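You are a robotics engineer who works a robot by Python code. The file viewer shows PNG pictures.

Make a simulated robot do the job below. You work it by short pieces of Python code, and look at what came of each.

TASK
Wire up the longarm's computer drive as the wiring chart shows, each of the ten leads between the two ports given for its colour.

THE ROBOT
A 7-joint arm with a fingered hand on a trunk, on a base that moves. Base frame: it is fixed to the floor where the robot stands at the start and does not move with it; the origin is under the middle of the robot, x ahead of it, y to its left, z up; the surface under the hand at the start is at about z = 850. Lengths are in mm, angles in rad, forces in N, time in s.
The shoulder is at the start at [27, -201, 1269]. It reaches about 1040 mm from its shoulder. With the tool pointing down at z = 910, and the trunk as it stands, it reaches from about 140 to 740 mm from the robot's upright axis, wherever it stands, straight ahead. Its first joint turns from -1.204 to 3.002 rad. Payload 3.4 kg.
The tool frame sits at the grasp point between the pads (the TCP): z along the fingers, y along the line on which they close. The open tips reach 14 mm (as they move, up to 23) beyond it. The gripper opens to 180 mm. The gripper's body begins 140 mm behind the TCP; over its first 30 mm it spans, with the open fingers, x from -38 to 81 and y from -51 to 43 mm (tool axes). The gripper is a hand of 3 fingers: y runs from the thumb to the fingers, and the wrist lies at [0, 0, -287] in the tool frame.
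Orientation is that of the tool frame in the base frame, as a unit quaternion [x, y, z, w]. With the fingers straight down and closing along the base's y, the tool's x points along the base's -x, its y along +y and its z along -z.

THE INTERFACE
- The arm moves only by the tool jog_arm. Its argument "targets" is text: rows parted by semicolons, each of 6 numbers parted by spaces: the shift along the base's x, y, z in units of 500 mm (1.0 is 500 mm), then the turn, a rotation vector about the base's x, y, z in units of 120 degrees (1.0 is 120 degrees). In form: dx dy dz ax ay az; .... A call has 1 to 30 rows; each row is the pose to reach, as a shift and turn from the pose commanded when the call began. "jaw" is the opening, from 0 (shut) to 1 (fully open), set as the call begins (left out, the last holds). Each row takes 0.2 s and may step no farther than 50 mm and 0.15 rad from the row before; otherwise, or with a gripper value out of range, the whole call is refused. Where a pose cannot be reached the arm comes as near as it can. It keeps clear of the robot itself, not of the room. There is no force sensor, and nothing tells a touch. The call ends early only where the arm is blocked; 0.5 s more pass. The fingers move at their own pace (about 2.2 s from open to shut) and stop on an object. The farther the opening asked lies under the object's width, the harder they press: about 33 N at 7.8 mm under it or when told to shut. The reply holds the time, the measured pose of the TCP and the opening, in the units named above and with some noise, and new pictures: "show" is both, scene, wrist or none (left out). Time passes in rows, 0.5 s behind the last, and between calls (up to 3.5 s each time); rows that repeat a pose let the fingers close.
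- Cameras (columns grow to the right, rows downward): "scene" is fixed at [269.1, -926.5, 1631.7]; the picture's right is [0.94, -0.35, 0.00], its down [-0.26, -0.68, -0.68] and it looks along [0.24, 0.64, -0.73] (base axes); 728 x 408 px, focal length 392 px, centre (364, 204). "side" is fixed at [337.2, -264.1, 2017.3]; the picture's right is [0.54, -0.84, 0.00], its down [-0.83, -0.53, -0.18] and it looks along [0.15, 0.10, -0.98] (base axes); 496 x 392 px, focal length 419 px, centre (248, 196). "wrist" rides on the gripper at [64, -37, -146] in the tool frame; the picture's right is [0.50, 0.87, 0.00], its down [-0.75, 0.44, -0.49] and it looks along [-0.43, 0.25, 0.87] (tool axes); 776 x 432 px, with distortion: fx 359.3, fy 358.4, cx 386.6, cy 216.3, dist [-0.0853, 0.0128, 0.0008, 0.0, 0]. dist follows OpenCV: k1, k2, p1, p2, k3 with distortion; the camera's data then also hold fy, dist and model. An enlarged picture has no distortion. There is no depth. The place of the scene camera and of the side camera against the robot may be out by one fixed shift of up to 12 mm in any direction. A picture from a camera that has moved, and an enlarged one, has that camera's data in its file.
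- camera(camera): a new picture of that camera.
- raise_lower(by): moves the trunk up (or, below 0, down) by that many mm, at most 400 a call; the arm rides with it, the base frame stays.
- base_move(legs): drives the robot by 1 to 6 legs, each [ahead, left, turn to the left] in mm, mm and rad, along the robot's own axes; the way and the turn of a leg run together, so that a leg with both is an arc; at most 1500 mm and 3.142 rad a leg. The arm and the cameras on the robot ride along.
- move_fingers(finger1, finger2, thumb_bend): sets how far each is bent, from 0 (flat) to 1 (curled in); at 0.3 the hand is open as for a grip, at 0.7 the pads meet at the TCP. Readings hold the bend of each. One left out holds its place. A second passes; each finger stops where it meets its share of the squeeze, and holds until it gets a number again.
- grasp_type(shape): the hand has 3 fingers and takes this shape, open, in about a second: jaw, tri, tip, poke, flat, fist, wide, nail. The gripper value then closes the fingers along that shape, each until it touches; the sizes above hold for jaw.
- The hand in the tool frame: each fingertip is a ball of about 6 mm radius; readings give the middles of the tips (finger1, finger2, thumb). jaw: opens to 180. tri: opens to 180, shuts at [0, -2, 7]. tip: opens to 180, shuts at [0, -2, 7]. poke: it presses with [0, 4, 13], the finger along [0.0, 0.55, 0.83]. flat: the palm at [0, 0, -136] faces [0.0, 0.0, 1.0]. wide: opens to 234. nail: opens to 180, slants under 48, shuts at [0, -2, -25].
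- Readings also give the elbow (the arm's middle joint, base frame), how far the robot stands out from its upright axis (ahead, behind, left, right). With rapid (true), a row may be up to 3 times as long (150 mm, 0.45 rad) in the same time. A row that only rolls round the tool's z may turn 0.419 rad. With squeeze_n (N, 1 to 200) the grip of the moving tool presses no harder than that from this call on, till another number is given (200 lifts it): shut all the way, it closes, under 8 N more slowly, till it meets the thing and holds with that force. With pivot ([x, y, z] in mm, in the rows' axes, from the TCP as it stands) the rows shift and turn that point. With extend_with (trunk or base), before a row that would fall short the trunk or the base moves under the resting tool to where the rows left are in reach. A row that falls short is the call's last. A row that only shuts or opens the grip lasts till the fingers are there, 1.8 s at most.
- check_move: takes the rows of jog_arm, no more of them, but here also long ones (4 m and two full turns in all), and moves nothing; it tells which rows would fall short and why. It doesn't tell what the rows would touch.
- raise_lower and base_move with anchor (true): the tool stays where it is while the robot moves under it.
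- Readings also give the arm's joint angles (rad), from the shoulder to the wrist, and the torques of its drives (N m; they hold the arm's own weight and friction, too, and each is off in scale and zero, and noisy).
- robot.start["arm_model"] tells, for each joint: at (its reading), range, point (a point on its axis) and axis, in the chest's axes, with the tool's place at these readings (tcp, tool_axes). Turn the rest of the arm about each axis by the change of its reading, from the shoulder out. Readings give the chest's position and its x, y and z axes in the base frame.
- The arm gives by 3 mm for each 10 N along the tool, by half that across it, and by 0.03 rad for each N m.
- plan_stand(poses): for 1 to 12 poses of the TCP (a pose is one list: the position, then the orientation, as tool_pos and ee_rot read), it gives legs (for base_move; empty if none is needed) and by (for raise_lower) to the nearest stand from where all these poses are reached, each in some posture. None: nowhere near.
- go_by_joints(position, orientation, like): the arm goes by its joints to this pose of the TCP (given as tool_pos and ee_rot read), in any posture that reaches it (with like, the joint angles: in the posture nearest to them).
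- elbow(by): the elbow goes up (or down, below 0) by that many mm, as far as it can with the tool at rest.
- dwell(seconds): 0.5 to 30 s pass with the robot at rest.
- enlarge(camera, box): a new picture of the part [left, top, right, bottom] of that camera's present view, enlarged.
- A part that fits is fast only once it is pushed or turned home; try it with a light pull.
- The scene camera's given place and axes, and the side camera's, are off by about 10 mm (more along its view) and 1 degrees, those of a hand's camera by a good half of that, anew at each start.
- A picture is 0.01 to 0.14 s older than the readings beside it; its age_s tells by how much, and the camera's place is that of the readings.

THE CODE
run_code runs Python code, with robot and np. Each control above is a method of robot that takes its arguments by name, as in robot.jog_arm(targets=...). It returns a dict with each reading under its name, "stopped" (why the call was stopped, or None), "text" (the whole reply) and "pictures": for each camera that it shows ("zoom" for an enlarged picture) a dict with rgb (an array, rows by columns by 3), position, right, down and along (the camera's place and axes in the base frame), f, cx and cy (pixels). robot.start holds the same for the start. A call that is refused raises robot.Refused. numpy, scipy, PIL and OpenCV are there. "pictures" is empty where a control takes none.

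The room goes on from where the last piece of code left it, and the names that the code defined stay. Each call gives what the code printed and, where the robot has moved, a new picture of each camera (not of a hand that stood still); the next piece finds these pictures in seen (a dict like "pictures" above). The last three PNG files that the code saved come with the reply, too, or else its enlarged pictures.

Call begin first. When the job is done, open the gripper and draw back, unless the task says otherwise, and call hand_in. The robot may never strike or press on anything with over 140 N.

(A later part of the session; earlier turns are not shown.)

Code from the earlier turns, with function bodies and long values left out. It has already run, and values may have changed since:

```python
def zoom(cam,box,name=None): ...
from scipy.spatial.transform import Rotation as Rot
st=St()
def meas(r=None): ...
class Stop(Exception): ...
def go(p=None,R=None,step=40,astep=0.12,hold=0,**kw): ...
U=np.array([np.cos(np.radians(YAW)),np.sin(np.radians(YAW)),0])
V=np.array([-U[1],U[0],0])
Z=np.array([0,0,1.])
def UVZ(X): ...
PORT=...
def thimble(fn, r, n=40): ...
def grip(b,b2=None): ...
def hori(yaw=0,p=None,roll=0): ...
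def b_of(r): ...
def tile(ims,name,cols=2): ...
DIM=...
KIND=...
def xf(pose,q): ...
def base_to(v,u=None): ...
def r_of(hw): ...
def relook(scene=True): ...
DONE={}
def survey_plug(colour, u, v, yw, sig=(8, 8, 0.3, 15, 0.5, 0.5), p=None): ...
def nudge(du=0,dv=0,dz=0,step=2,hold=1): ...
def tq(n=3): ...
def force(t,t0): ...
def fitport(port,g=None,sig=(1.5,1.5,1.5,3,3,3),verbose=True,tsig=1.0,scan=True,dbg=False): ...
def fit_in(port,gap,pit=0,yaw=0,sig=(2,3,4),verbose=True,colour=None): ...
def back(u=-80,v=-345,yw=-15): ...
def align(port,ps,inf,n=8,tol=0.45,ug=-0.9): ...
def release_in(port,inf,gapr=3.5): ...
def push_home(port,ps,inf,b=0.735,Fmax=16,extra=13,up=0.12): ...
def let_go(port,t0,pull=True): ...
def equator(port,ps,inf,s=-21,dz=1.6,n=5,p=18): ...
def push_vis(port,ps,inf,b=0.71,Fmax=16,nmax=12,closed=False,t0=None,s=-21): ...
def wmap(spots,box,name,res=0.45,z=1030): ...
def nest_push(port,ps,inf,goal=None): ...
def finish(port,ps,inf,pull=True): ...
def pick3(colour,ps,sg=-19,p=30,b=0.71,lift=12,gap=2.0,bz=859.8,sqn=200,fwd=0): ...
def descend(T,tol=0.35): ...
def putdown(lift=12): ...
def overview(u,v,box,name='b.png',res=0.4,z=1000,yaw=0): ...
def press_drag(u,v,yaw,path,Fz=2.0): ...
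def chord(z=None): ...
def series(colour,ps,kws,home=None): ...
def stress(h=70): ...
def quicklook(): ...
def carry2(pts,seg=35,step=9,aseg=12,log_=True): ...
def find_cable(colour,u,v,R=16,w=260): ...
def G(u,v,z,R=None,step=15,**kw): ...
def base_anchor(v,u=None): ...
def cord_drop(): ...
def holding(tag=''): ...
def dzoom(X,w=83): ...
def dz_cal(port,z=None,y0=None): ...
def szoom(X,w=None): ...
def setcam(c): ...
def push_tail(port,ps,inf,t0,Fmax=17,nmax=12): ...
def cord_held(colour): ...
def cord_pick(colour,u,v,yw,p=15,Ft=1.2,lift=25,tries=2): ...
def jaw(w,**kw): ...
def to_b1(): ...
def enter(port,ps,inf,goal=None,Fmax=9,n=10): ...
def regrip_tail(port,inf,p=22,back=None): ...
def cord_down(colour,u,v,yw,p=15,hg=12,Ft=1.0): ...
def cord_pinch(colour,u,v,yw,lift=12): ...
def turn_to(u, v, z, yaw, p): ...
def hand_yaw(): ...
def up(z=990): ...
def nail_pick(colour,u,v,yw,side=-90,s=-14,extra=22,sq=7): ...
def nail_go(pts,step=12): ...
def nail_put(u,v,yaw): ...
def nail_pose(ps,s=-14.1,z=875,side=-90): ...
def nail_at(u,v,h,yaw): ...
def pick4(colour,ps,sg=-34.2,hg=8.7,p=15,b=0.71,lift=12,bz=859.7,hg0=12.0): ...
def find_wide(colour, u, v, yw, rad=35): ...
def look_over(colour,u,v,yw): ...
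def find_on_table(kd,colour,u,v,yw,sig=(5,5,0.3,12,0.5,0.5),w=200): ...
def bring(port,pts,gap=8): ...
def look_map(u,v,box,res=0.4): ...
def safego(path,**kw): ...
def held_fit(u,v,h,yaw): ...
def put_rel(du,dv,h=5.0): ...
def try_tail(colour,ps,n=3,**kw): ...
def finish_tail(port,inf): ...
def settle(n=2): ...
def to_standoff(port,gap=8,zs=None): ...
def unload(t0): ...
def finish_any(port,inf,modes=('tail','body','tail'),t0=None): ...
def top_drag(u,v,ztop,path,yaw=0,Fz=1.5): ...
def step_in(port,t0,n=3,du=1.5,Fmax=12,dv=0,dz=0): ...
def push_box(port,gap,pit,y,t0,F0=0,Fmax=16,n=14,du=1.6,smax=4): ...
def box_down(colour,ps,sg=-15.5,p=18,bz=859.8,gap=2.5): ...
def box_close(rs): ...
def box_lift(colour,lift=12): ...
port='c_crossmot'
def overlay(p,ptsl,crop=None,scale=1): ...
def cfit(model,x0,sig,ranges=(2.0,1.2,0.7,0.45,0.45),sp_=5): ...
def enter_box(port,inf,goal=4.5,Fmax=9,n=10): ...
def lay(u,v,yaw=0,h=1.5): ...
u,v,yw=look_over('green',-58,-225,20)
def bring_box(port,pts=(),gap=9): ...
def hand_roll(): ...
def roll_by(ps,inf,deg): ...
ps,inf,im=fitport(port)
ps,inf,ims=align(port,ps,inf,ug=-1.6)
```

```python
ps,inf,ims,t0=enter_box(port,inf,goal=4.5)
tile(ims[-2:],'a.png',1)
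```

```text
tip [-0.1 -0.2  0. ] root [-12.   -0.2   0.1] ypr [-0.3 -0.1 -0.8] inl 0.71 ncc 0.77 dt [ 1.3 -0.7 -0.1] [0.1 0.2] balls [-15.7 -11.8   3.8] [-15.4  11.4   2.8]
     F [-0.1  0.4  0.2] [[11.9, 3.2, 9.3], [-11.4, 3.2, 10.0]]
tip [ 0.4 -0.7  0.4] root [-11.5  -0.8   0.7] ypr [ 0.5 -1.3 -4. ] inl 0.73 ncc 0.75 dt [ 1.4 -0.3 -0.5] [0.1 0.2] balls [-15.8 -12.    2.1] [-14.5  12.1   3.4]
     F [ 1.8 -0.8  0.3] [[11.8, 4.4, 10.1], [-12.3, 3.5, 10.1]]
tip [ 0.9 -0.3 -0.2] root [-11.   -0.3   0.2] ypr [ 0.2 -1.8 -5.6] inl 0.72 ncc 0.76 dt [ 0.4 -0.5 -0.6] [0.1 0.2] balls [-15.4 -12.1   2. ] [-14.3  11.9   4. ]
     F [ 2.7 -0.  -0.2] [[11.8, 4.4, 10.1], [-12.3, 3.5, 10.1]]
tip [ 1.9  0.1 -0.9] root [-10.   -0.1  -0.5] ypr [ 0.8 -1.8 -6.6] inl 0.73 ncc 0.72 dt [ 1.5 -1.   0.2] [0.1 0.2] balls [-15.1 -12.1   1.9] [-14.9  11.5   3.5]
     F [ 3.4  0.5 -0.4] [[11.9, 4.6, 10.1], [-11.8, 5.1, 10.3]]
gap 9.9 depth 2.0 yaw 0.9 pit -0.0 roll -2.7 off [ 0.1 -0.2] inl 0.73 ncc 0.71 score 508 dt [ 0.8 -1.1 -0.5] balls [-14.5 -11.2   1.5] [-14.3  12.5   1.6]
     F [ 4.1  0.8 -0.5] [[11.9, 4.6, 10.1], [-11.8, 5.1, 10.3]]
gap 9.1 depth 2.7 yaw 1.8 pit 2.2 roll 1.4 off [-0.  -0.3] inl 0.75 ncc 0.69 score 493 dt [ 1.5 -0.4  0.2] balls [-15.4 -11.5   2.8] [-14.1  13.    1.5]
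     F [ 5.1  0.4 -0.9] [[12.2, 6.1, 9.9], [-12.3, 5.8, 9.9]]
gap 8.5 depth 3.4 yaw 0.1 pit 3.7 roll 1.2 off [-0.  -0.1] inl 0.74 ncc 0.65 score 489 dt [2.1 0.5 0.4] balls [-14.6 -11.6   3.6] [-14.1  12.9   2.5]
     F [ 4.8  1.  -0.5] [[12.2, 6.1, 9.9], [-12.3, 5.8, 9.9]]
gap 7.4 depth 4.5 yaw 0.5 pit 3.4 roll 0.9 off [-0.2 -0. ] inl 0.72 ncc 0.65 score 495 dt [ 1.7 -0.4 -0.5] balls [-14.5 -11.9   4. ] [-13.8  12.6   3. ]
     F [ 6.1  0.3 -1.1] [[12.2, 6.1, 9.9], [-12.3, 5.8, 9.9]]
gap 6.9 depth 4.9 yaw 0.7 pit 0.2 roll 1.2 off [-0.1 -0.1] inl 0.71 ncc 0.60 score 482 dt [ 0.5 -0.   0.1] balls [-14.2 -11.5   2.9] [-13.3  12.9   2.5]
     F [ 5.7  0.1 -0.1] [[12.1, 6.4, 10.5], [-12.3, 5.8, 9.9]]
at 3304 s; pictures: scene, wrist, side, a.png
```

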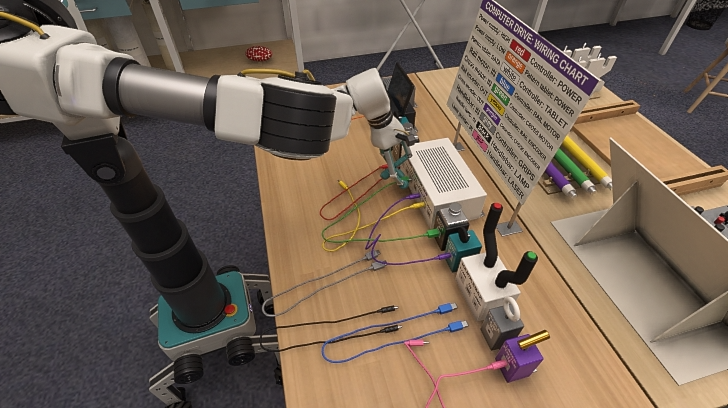

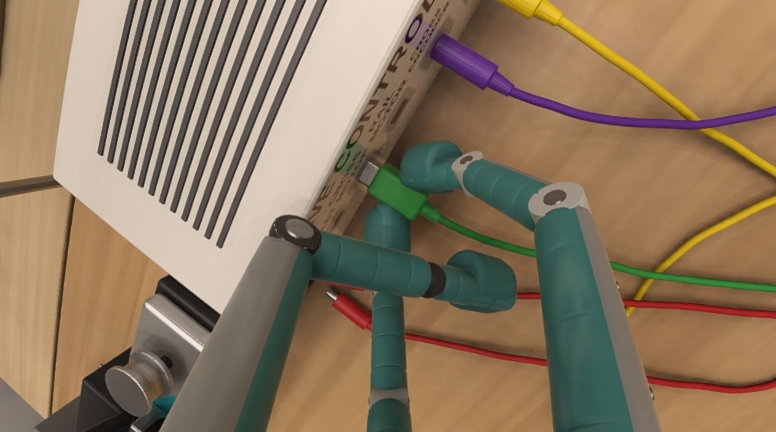

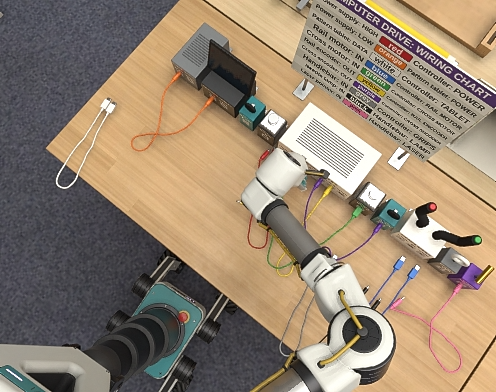

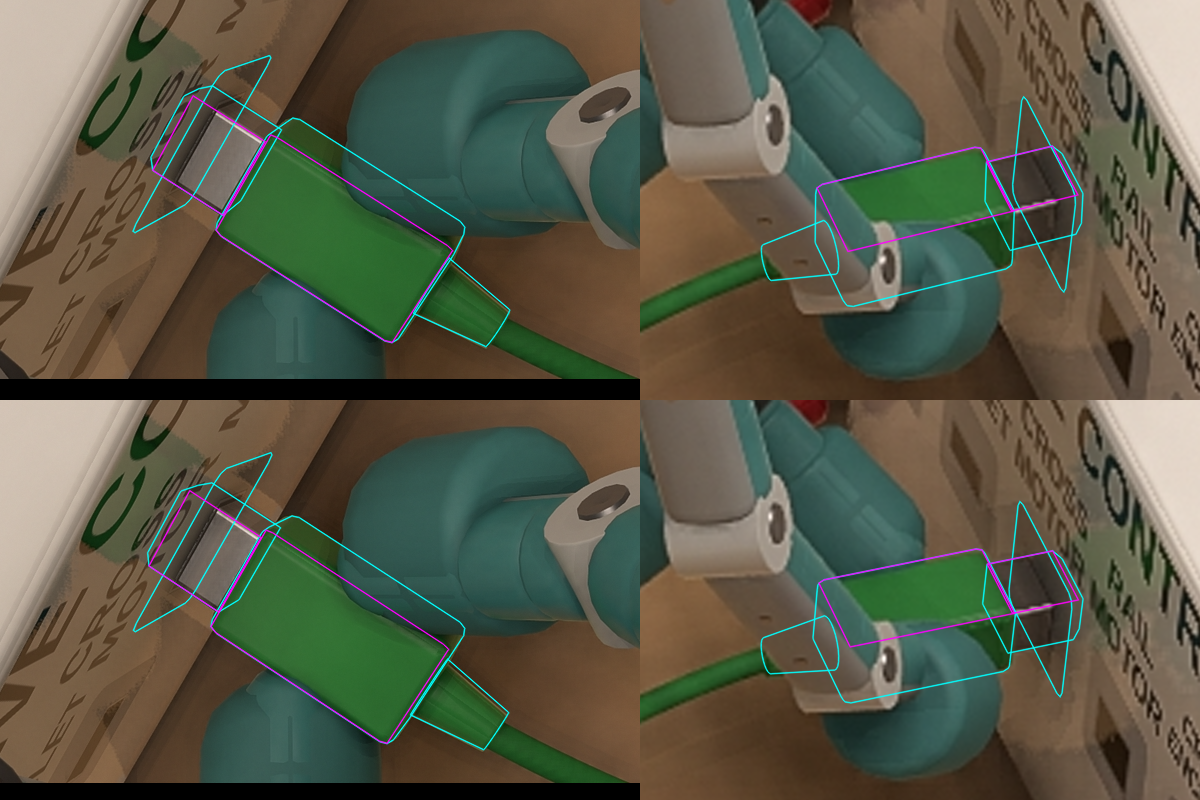

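```python
def push_rear(port,ps,inf,t0,Fmax=18,nmax=14,Fhome=13):
    ims=[]; home=0
    for k in range(nmax):
        g0=inf['gap']; y,p_=inf['yaw'],inf['pit']; L=g0+30; big=max(abs(y),abs(p_))>2.5 and g0>0.8
        du=1.4 if big else 2.4
        if g0>0.8: nudge(du,np.clip(L*np.radians(y)*0.6,-1.3,1.3),np.clip(L*np.radians(p_)*0.4,-1,1),step=1.5)
        else: nudge(1.8,0,0,step=1)
        F=force(tq(2),t0); f=st.last['fingertips'][:2]
        ps,inf,im=fit_in(port,max(0.3,g0-0.8),0.5*p_,0.5*y,sig=(1.8,2,2)); ims.append(im); print('     F',F.round(1),f); st.inf=inf
        sb=np.max([q[0] for q in inf['balls']]); hb=np.mean([q[2] for q in inf['balls']])
        if inf['gap']<0.75: home+=1
        if (home>=2 and F[0]>Fhome) or F[0]>Fmax or sb>-27 or hb>10.5: break
    return ps,inf,ims
def finish_box(port,inf,t0,dz=0.0,Fmax=18):
    d=DIM[KIND[st.colour]]
    if t0 is not None: unload(t0)
    sb=np.mean([q[0] for q in inf['balls']])
    grip(0.68); grip(b_of(r_of(d['hw'])+2)); st.last=robot.dwell(seconds=0.5)
    if sb>-30: nudge(-31-sb,0,0,step=5,hold=0)
    else: nudge(-3,0,0,hold=0)
    ps,inf,im=fit_in(port,inf['gap'],inf['pit'],inf['yaw'],sig=(1.5,2,3))
    if inf['score']<120: tile([im],'a.png',1); raise Stop('lost')
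    ps,inf,im1=equator(port,ps,inf,s=-38,dz=dz,p=20)
    t0=tq(3); st.t0=t0; grip(0.71); print('  closed',st.last['fingertips'][:2],force(tq(2),t0).round(1))
    ps,inf,im2=fit_in(port,inf['gap'],inf['pit'],inf['yaw'],sig=(1,3,3))
    ps,inf,ims=push_rear(port,ps,inf,t0,Fmax=Fmax)
    if inf['gap']>0.75: tile([im2,ims[-1]],'a.png',1); raise Stop('not home')
    ps,inf,im=let_go(port,t0,pull=False); DONE[port]=st.colour; go(st.p+Z*40-U*30,step=15); tile([ims[-1],im],'a.png',1)
finish_box(port,inf,t0)
```

```text
gap 6.7 depth 5.1 yaw -1.6 pit 0.2 roll 1.2 off [-0.   0.2] inl 0.89 ncc 0.76 score 1051 dt [ 1.6 -0.  -0.8] balls [-35.3 -17.1   6.1] [-35.5  17.7   5.1]
gap 6.6 depth 5.2 yaw -1.6 pit 0.2 roll 1.2 off [0.1 0.2] inl 0.89 ncc 0.77 score 1047 dt [ 1.3 -1.5 -0.1] balls [-39.9 -16.    0.6] [-39.4  18.8   0.2]
gap 6.7 depth 5.2 yaw -1.6 pit 0.2 roll 1.3 off [0.1 0.2] inl 0.88 ncc 0.76 score 1054 dt [ 0.9 -0.3 -0.3] balls [-39.8 -16.3  -0.3] [-39.3  18.5  -0.8]
  residual [-0.2 -0.4  0.1]
  closed [[5.8, 0.2, 6.6], [-7.5, 1.1, 6.8]] [ 5.1  0.4 -0.6]
gap 6.5 depth 5.4 yaw -2.4 pit 2.6 roll 1.3 off [0.  0.1] inl 0.94 ncc 0.76 score 973 dt [ 1.3 -0.8  0.1] balls [-33.7  -6.2   4.6] [-34.7   7.1   3.6]
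gap 6.1 depth 5.7 yaw -2.3 pit 3.8 roll 1.6 off [ 0.1 -0.1] inl 0.99 ncc 0.75 score 910 dt [ 1.2 -0.6  1.4] balls [-34.3  -4.7   6.5] [-34.    3.9   6.2]
     F [ 6.2 -0.2 -0.4] [[4.0, 1.8, 6.8], [-4.6, 1.3, 6.8]]
gap 6.0 depth 5.8 yaw -1.2 pit 2.1 roll 1.3 off [ 0. -0.] inl 0.98 ncc 0.75 score 857 dt [ 1.9 -2.1 -0. ] balls [-32.8  -5.2   8. ] [-33.    4.9   7.4]
     F [ 4.5  0.1 -0.9] [[3.4, 1.0, 5.3], [-6.7, 1.3, 5.5]]
gap 5.7 depth 6.1 yaw 2.9 pit 3.9 roll 1.3 off [-0.3 -0.1] inl 0.99 ncc 0.76 score 830 dt [0.9 0.1 0.7] balls [-33.   -5.1   8.7] [-32.2   5.2   7.1]
     F [ 9.8 -2.2 -2.9] [[7.4, 2.3, 5.5], [-3.0, 2.6, 6.6]]
gap 5.7 depth 6.1 yaw 3.8 pit 3.3 roll 1.3 off [-0.3 -0.1] inl 0.99 ncc 0.75 score 826 dt [1.1 0.1 0.4] balls [-31.8  -4.9   7. ] [-31.4   5.7   7. ]
     F [10.1 -1.3 -1.5] [[7.6, 2.2, 7.2], [-3.0, 2.6, 6.6]]
gap 5.2 depth 6.6 yaw -5.3 pit 1.9 roll 1.4 off [ 0.1 -0.1] inl 0.96 ncc 0.77 score 830 dt [1.1 0.2 0.1] balls [-31.6  -4.5   5.9] [-33.6   5.5   7.3]
     F [15.9  2.5 -1.7] [[0.8, 0.9, 6.4], [-9.2, 1.6, 4.3]]
gap 4.6 depth 7.3 yaw -4.9 pit 2.4 roll 1.4 off [ 0.2 -0.1] inl 0.97 ncc 0.72 score 851 dt [ 1.2 -2.4 -0.4] balls [-30.6 -11.    6.7] [-33.   -1.5   5.5]
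     F [ 8.8 -0.  -3.3] [[3.6, 4.9, 6.9], [-6.1, 6.9, 7.2]]
gap 0.8 depth 11.0 yaw -2.7 pit -0.2 roll 1.2 off [0.1 0.1] inl 0.97 ncc 0.73 score 879 dt [ 1.  -0.1  0.7] balls [-34.7  -4.9   7.6] [-33.6   5.3   7.5]
     F [12.   1.2 -0.9] [[1.5, 2.9, 5.8], [-8.7, 1.6, 5.9]]
gap 0.5 depth 11.4 yaw -0.8 pit -0.3 roll 1.1 off [-0.  0.] inl 0.97 ncc 0.78 score 883 dt [ 1.5 -0.3 -0.2] balls [-32.6  -4.6   6.2] [-33.6   6.    7.2]
     F [15.2 -0.7 -2.3] [[1.8, 0.8, 6.7], [-8.8, 1.4, 5.1]]
gap 0.6 depth 11.3 yaw 0.2 pit 2.2 roll 1.1 off [-0.1 -0.1] inl 0.96 ncc 0.69 score 838 dt [1.7 0.9 0.5] balls [-32.1  -5.5   7.9] [-33.7   3.6  10.3]
     F [12.7 -1.  -2.2] [[0.3, 5.0, 8.3], [-8.7, 6.1, 5.2]]
gap 0.7 depth 11.2 yaw -1.6 pit 2.6 roll 1.0 off [ 0.2 -0.2] inl 0.97 ncc 0.79 score 704 dt [ 1.3 -1.6  0.1] balls [-28.3  -8.8  12.4] [-32.2   2.    9.7]
     F [20.   6.  -4.4] [[2.2, -1.7, 4.0], [-8.7, 2.7, 5.2]]
  pull [ 0.3  0.6 -3. ]
gap 1.4 depth 10.4 yaw -2.7 pit 2.2 roll 2.1 off [-0. -0.] inl 0.89 ncc 0.77 score 1076 dt [ 0.6 -0.4  0.5] balls [-60.5 -21.9  29.7] [-62.4  13.   28.7]
at 3341 s; pictures: scene, wrist, side, a.png
```

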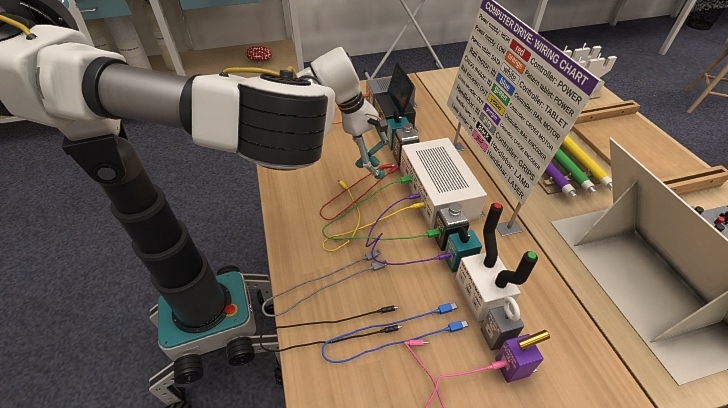

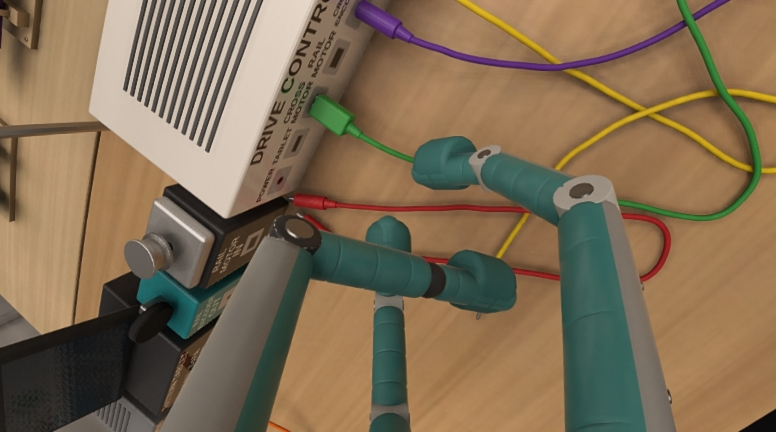

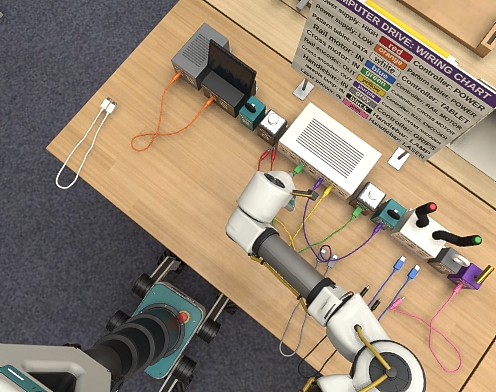

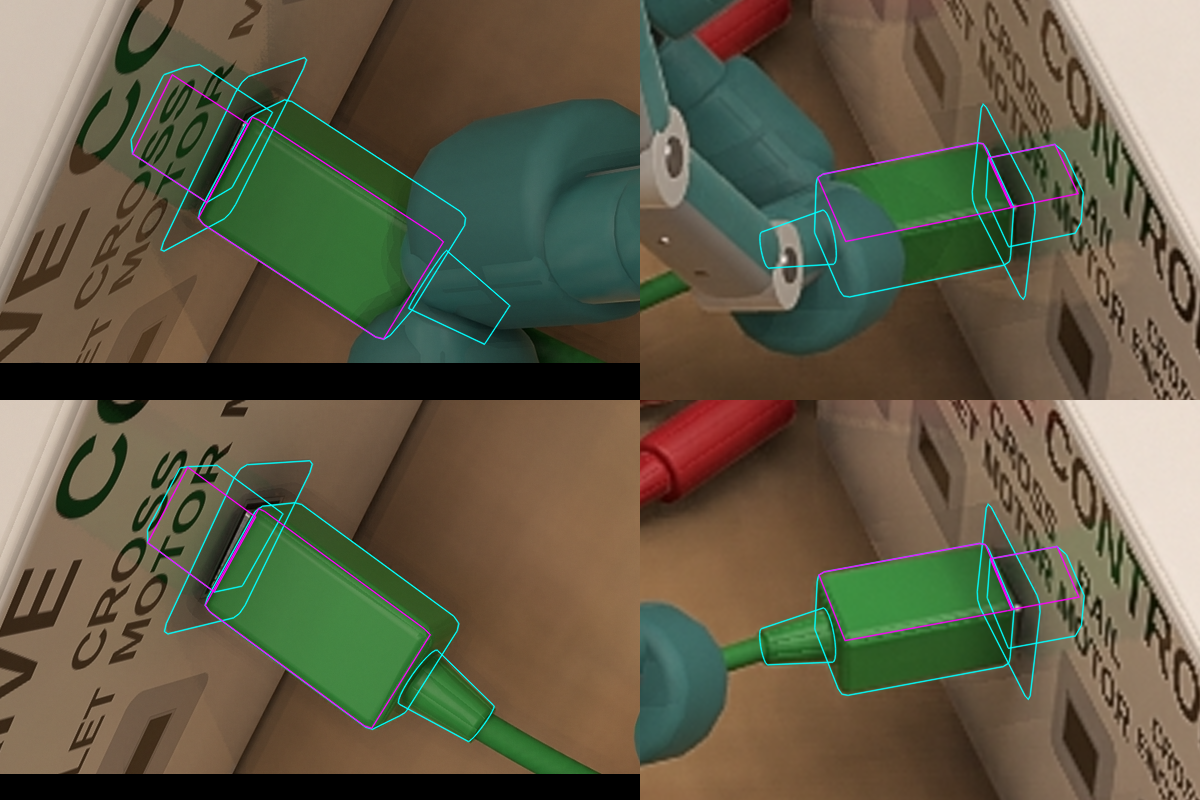

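```python
def push_rear(port,ps,inf,t0,Fmax=18,nmax=14,Fhome=11,gh=0.7):
    ims=[]; home=0
    for k in range(nmax):
        g0=inf['gap']; y,p_=inf['yaw'],inf['pit']; L=g0+30; big=max(abs(y),abs(p_))>2.5 and g0>gh
        du=1.4 if big else 2.2; hb=np.mean([q[2] for q in inf['balls']])
        if g0>gh: nudge(du,np.clip(L*np.radians(y)*0.35,-.8,.8),np.clip(L*np.radians(p_)*0.3,-.7,.7)-0.15*max(hb-3,0),step=1.5)
        else: nudge(1.6,0,-0.1,step=1)
        F=force(tq(2),t0); f=st.last['fingertips'][:2]
        ps,inf,im=fit_in(port,max(0.3,g0-0.8),0.5*p_,0.5*y,sig=(1.8,2,2)); ims.append(im); print('     F',F.round(1),f); st.inf=inf
        sb=np.max([q[0] for q in inf['balls']]); hb=np.mean([q[2] for q in inf['balls']])
        if inf['gap']<gh: home+=1
        if (home>=1 and F[0]>Fhome+2) or (home>=2 and F[0]>Fhome) or F[0]>Fmax or sb>-28 or hb>8.8: break
    return ps,inf,ims
def fork_push(port,ps,inf,dz=0.0,r=7.2,Fmax=18,gh=0.7):
    ps,inf,im1=equator(port,ps,inf,s=-38,dz=dz,p=20)
    t0=tq(3); st.t0=t0; grip(b_of(r)); print('  closed',st.last['fingertips'][:2],force(tq(2),t0).round(1))
    ps,inf,im2=fit_in(port,inf['gap'],inf['pit'],inf['yaw'],sig=(1,3,3))
    ps,inf,ims=push_rear(port,ps,inf,t0,Fmax=Fmax,gh=gh)
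    if inf['gap']>gh: tile([im2,ims[-1]],'a.png',1); raise Stop('not home')
    unload(t0); ps,inf,im=let_go(port,t0,pull=False); DONE[port]=st.colour; tile([ims[-1],im],'a.png',1); st.inf=inf
    return ps,inf
go(st.p-Z*35+U*30,step=10,hold=1)
ps,inf,im=fit_in(port,1.4,2,-2.5,sig=(1.5,2,2))
ps,inf=fork_push(port,ps,inf)
```

```text
gap 1.3 depth 10.6 yaw -3.0 pit 2.7 roll 2.1 off [ 0.1 -0.1] inl 0.90 ncc 0.77 score 1070 dt [ 1.4 -1.7  0.6] balls [-60.  -21.2  34.1] [-62.   13.8  33.2]
gap 1.3 depth 10.6 yaw -2.9 pit 2.6 roll 2.1 off [ 0. -0.] inl 0.89 ncc 0.76 score 1048 dt [ 0.7  0.3 -0.3] balls [-39.2 -16.1   2.7] [-39.6  18.9   1.6]
gap 1.3 depth 10.5 yaw -2.8 pit 2.7 roll 2.0 off [0. 0.] inl 0.88 ncc 0.77 score 1065 dt [ 0.5 -1.4 -0.6] balls [-40.8 -17.8   1. ] [-41.3  17.2  -0.1]
gap 1.3 depth 10.5 yaw -2.8 pit 2.7 roll 2.0 off [0.1 0. ] inl 0.88 ncc 0.76 score 1065 dt [ 0.8 -0.5  0.2] balls [-40.5 -16.8  -0.5] [-41.   18.2  -1.6]
  residual [ 0.2 -0.2  0.4]
  closed [[7.8, 3.8, 7.7], [-7.3, 3.5, 8.1]] [0.8 0.1 0.6]
gap 1.3 depth 10.6 yaw -3.4 pit 2.4 roll 1.9 off [0.2 0.1] inl 0.90 ncc 0.76 score 1061 dt [ 0.7 -0.4  0.2] balls [-35.1  -8.7   0.6] [-35.7   7.3  -0.5]
gap 1.4 depth 10.5 yaw -2.5 pit 1.6 roll 1.7 off [-0.1  0.2] inl 0.90 ncc 0.76 score 1058 dt [ 0.6 -0.9 -0.9] balls [-34.6  -7.5   0.7] [-33.7   8.   -0.5]
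     F [ 2.5 -0.5  0.8] [[7.0, 4.8, 7.6], [-8.5, 4.1, 8.5]]
gap 1.2 depth 10.6 yaw -2.6 pit 1.8 roll 2.0 off [0.1 0.1] inl 0.94 ncc 0.77 score 1047 dt [ 0.6 -2.  -0.1] balls [-35.6  -7.8  -1.5] [-33.7   7.9  -1.3]
     F [3.2 0.  0.8] [[7.6, 7.3, 8.3], [-8.1, 5.4, 8.1]]
gap 1.2 depth 10.6 yaw -1.6 pit 2.0 roll 2.0 off [-0.1  0.1] inl 0.94 ncc 0.79 score 1045 dt [ 2.2 -1.  -0.2] balls [-35.3  -7.9  -1.2] [-33.2   7.7  -1. ]
     F [ 4.2 -0.5 -0.3] [[7.6, 7.3, 8.3], [-8.1, 5.4, 8.1]]
gap 0.9 depth 11.0 yaw -2.2 pit -1.6 roll 0.7 off [0.3 0.3] inl 0.94 ncc 0.79 score 1045 dt [ 1.7 -0.7  0.5] balls [-31.7  -8.7   0.5] [-31.9   8.3  -2.3]
     F [ 6.4 -0.2  0.6] [[8.6, 3.2, 5.5], [-8.4, 4.6, 7.5]]
gap 0.4 depth 11.5 yaw 0.2 pit -0.2 roll 2.0 off [-0.   0.1] inl 0.96 ncc 0.74 score 1048 dt [ 0.6 -0.3  0.1] balls [-30.9  -9.3  -0.4] [-31.    7.9  -1.8]
     F [ 6.5 -0.6  0.2] [[9.5, 3.7, 7.2], [-7.7, 4.9, 7.5]]
gap 0.4 depth 11.5 yaw -0.2 pit 0.7 roll 2.0 off [-0. -0.] inl 0.96 ncc 0.75 score 1047 dt [ 0.7 -0.2 -0.1] balls [-31.5  -8.6  -1.8] [-30.9   7.7  -2.1]
     F [12.3  0.3 -1.7] [[8.3, 4.9, 8.5], [-8.0, 4.9, 8.1]]
  pull [ 0.4 -0.9  0.7]
gap 0.5 depth 11.3 yaw -0.1 pit -0.4 roll 1.4 off [-0.1  0.1] inl 0.89 ncc 0.77 score 1099 dt [ 0.4 -0.1  0.1] balls [-60.1 -18.9  21.5] [-60.5  16.9  20.5]
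at 3368 s; pictures: scene, wrist, side, a.png
```

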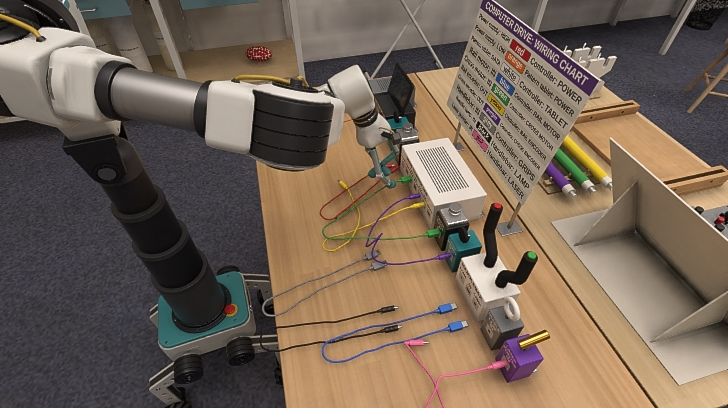

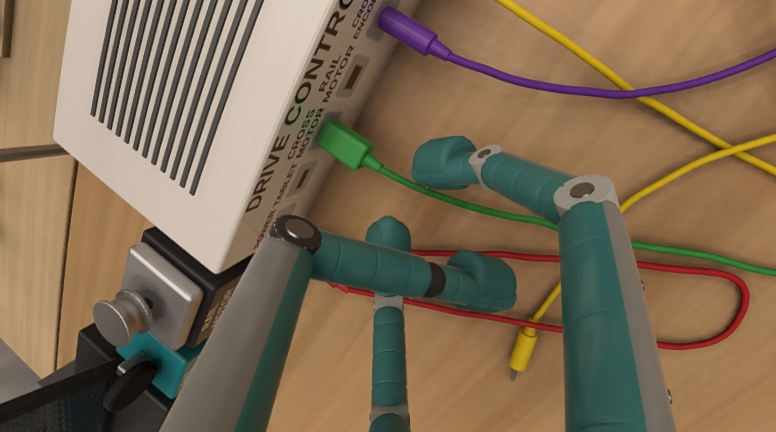

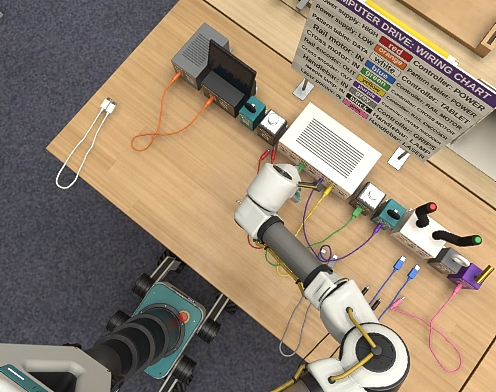

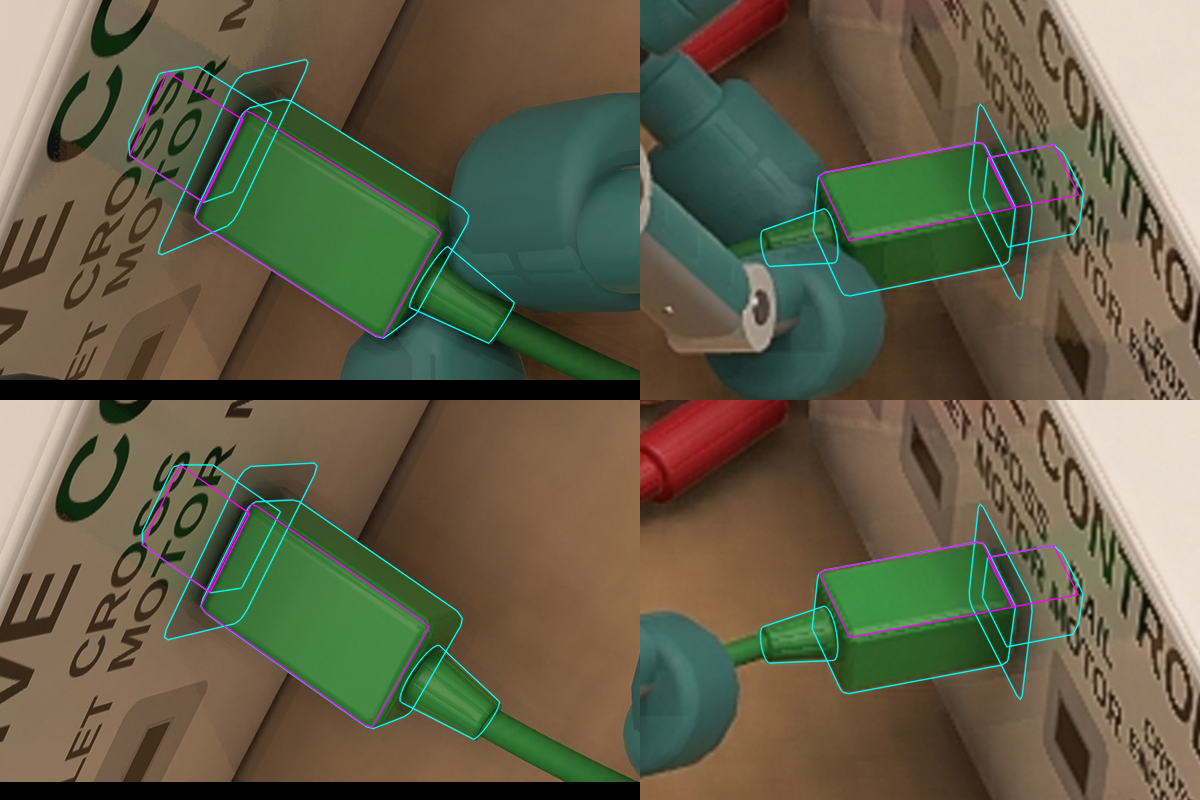

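```python
go(st.p+Z*40-U*30,step=15); up(); base_to(-40,-720); st.kb=None
overview(-160,-130,(20,-400,0,-420),z=1010,res=0.4,yaw=-10)
```

```text
base None [-29.5, 36.7, -0.003] (array([-714.23,  -34.39]), -0.003) tool [-102.15 -113.5   986.8 ]
at 3377 s; pictures: scene, wrist, side, b.png
```

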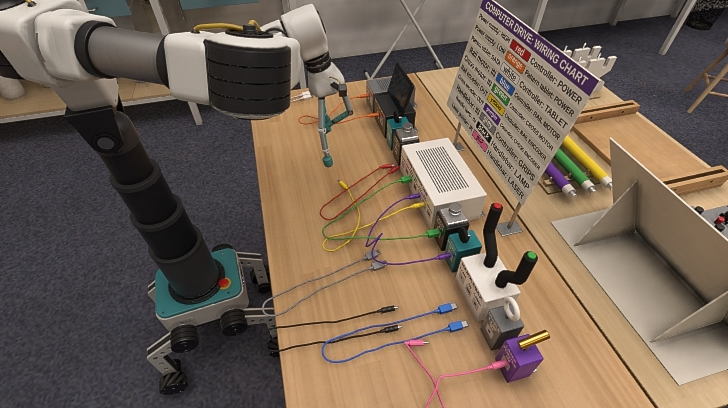

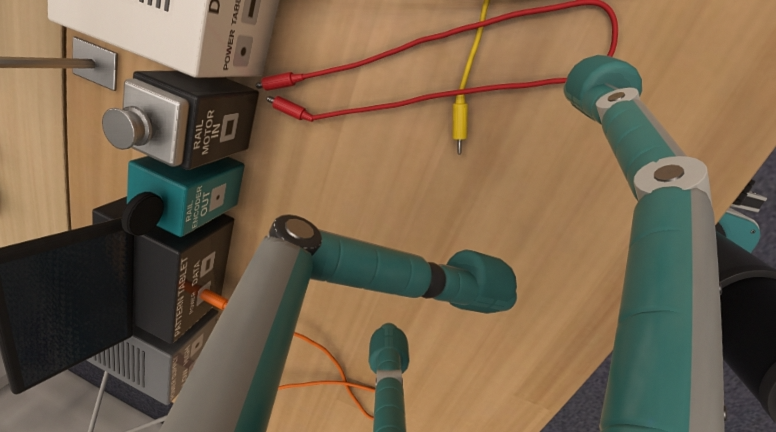

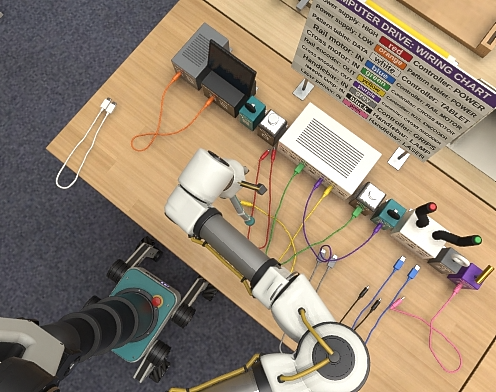

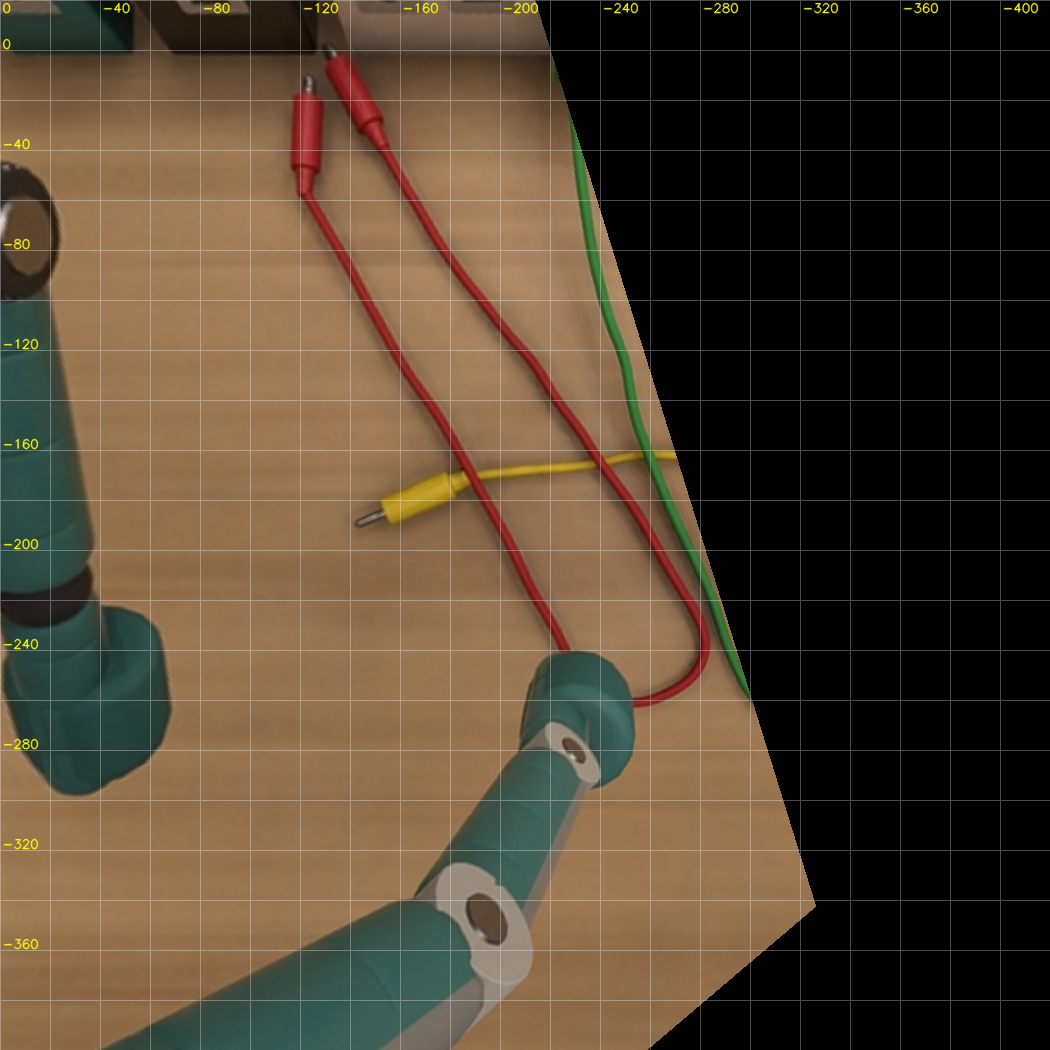

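```python
c,y2=cord_pinch('red',-146,-175,28)
a=zoom('wrist',[300,135,480,236]); tile([a],'a.png',1)
```

```text
cable at [-147.3 -172.9] yaw 32 width 4.0
down: ball z 859.2 [-0.7 -0.6 -1.9] err [-1.4  0.4]
closed [[7.0, -0.8, 6.7], [-5.8, -0.5, 6.9]] [[7.0, -0.8, 6.7], [-5.8, -0.5, 6.9]]
at 3399 s; pictures: scene, wrist, side, a.png
```

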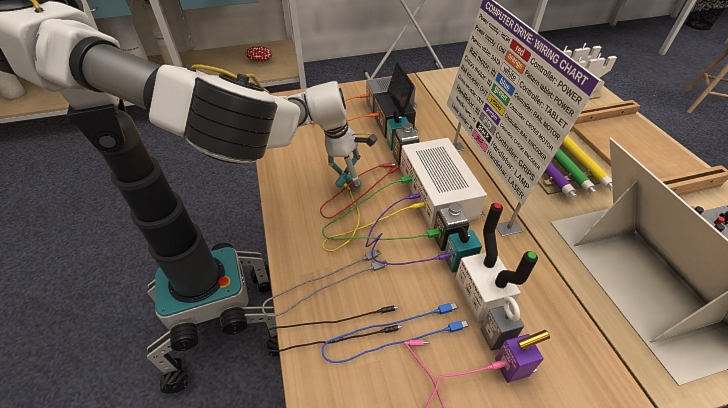

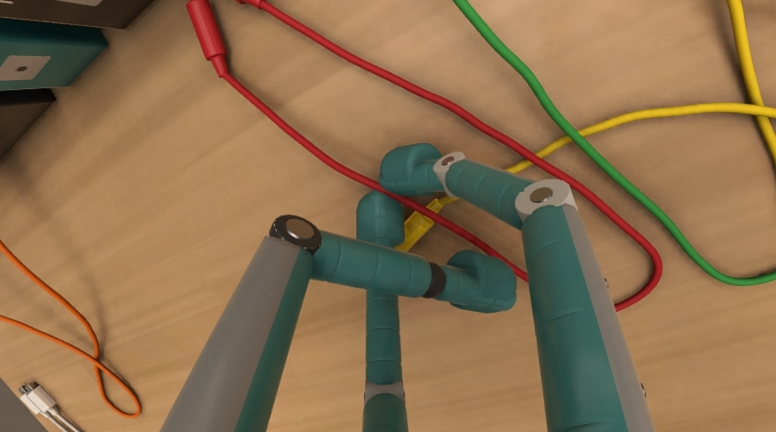

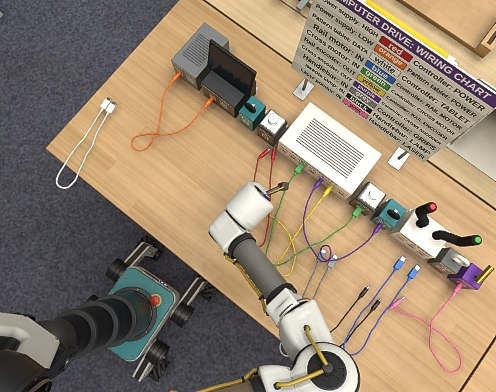

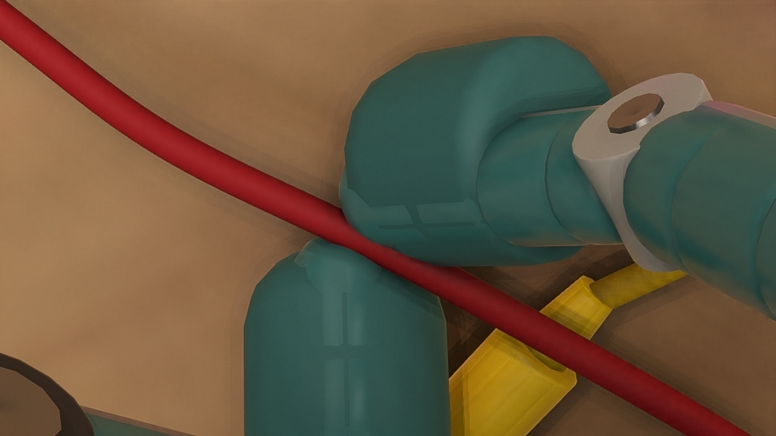

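```python
q=UVZ(st.p)
G(q[0],q[1],q[2]+14,step=8)
G(-215,-120,q[2]+14,hori(15,15),step=12)
a=robot.camera(camera='wrist')['pictures']['wrist']
G(-255,-30,q[2]+12,hori(-10,15),step=12)
tile([a],'a.png',1)
```

```text
[-148. -173.  892.] elbow [251.0, -444.1, 1335.7] j [ 1.49  0.88 -2.09  2.    1.02 -0.9  -2.26] [[7.0, -0.8, 6.7], [-5.8, -0.5, 6.9]] None
[-218. -115.  894.] elbow [269.4, -421.4, 1309.9] j [ 1.4   0.79 -2.05  2.18  0.8  -1.13 -1.67] [[6.8, -1.7, 7.2], [-5.8, -0.5, 6.9]] None
[-256.  -24.  890.] elbow [318.1, -326.0, 1263.4] j [ 1.28  0.5  -1.94  2.13  0.83 -1.43 -1.08] [[6.8, -1.7, 7.2], [-5.8, -0.5, 6.9]] None
at 3406 s; pictures: scene, wrist, side, a.png
```

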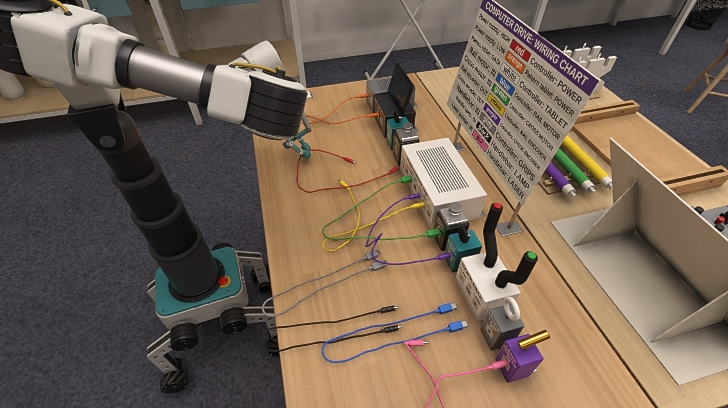

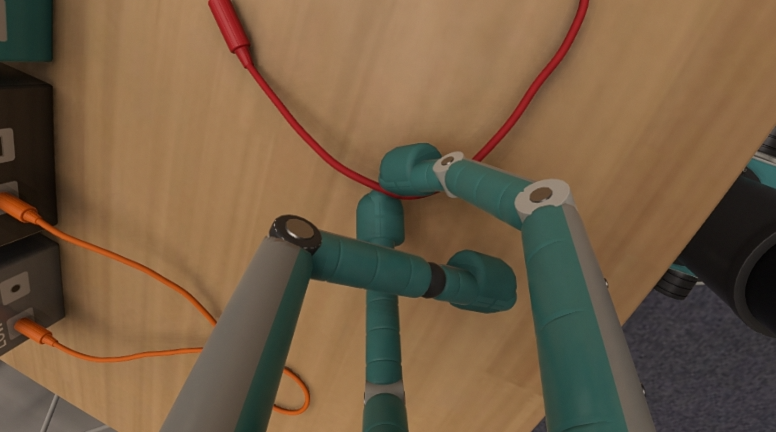

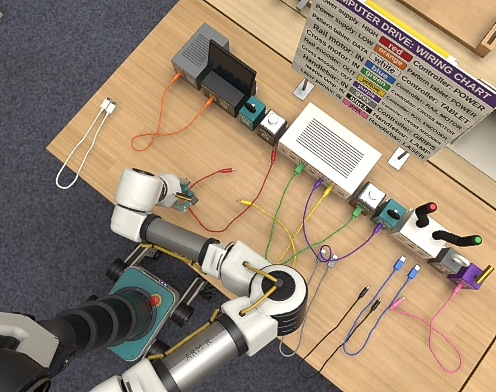

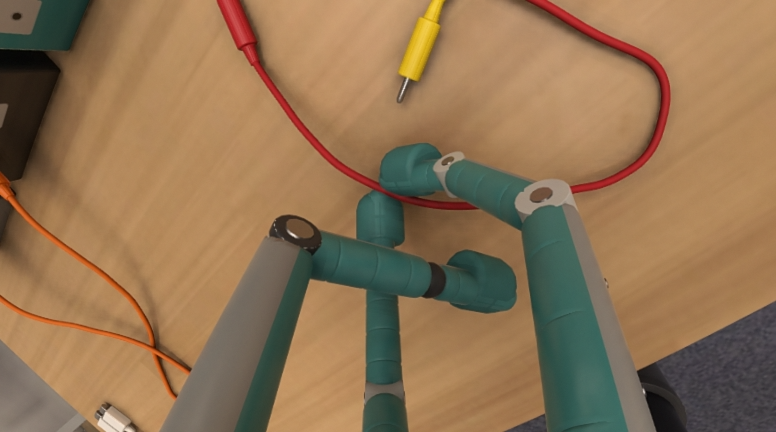

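```python
G(-280,50,q[2]+10,hori(-25,15),step=12)
a=robot.camera(camera='side')['pictures']['side']
G(-285,110,q[2]+6,hori(-35,15),step=12)
tile([a],'a.png',1)
```

```text
[-282.   56.  888.] elbow [341.2, -235.7, 1237.4] j [ 1.23  0.26 -1.86  1.98  0.92 -1.57 -0.77] [[6.8, -1.7, 7.2], [-5.8, -0.5, 6.9]] None
[-286.  118.  883.] elbow [339.1, -165.3, 1221.9] j [ 1.18  0.07 -1.81  1.79  0.98 -1.64 -0.63] [[6.8, -1.7, 7.2], [-5.8, -0.5, 6.9]] None
at 3413 s; pictures: scene, wrist, side, a.png
```

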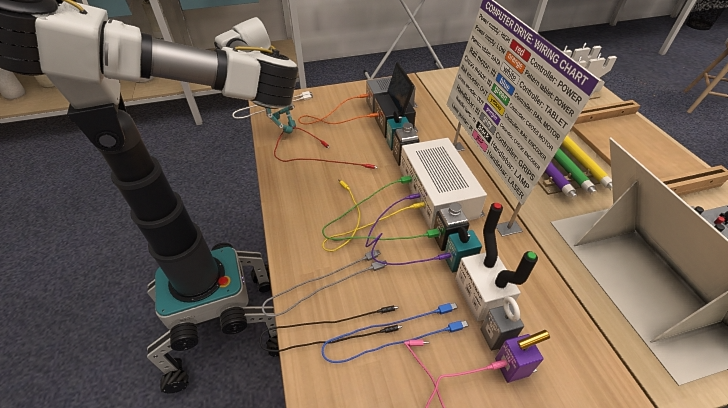

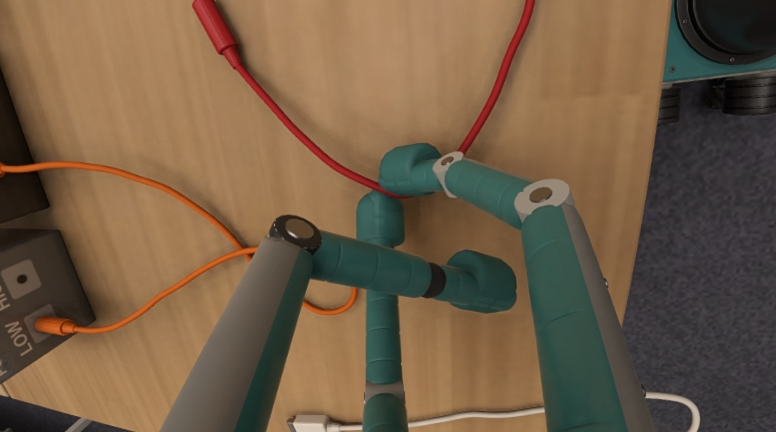

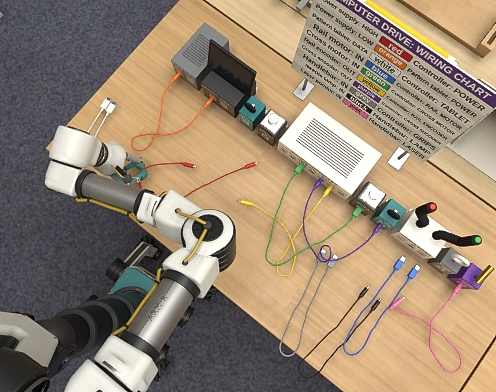

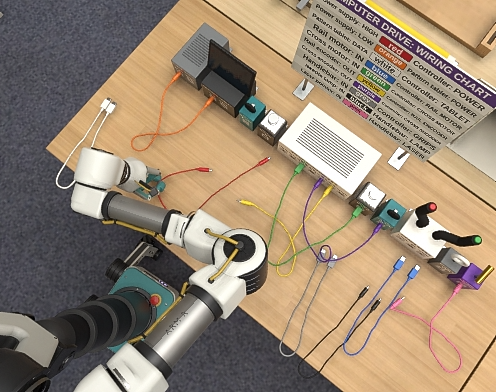

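```python
G(-285,112,870,step=6); cord_drop()
R=hori(0,18)
for r,ub,hb in ((13.7,-23,3),(13.7,-20,3),(14.9,-20,3),(17.5,-25,3),(19,-25,3)):
    P=thimble('f1',r)[0]; B=np.array([0.866*r,0.5*r,7.2]); Q=R.apply(P-B); q=np.c_[Q@U+ub,np.abs(Q@V+R.apply(B*[1,0,0])@V),Q[:,2]+hb]
    for nm,u0,zz in (('body',-28.5,6.6),('relief',-39,4.2)):
        m=(q[:,0]>u0)&(np.abs(q[:,2])<zz); print(r,ub,nm,'max lateral %.1f'%q[m,1].max(),end=' | ')
    print('front %.1f'%q[:,0].max())
```

```text
[-286.  119.  871.] elbow [335.5, -162.2, 1217.7] j [ 1.17  0.07 -1.82  1.77  0.96 -1.62 -0.63] [[6.8, -1.7, 7.2], [-5.8, -0.5, 6.9]] None
13.7 -23 body max lateral 35.3 | 13.7 -23 relief max lateral 36.5 | front -14.1
13.7 -20 body max lateral 36.5 | 13.7 -20 relief max lateral 36.5 | front -11.1
14.9 -20 body max lateral 37.5 | 14.9 -20 relief max lateral 37.5 | front -11.1
17.5 -25 body max lateral 37.2 | 17.5 -25 relief max lateral 39.6 | front -16.2
19 -25 body max lateral 38.5 | 19 -25 relief max lateral 40.6 | front -16.2
at 3421 s; pictures: scene, wrist, side
```

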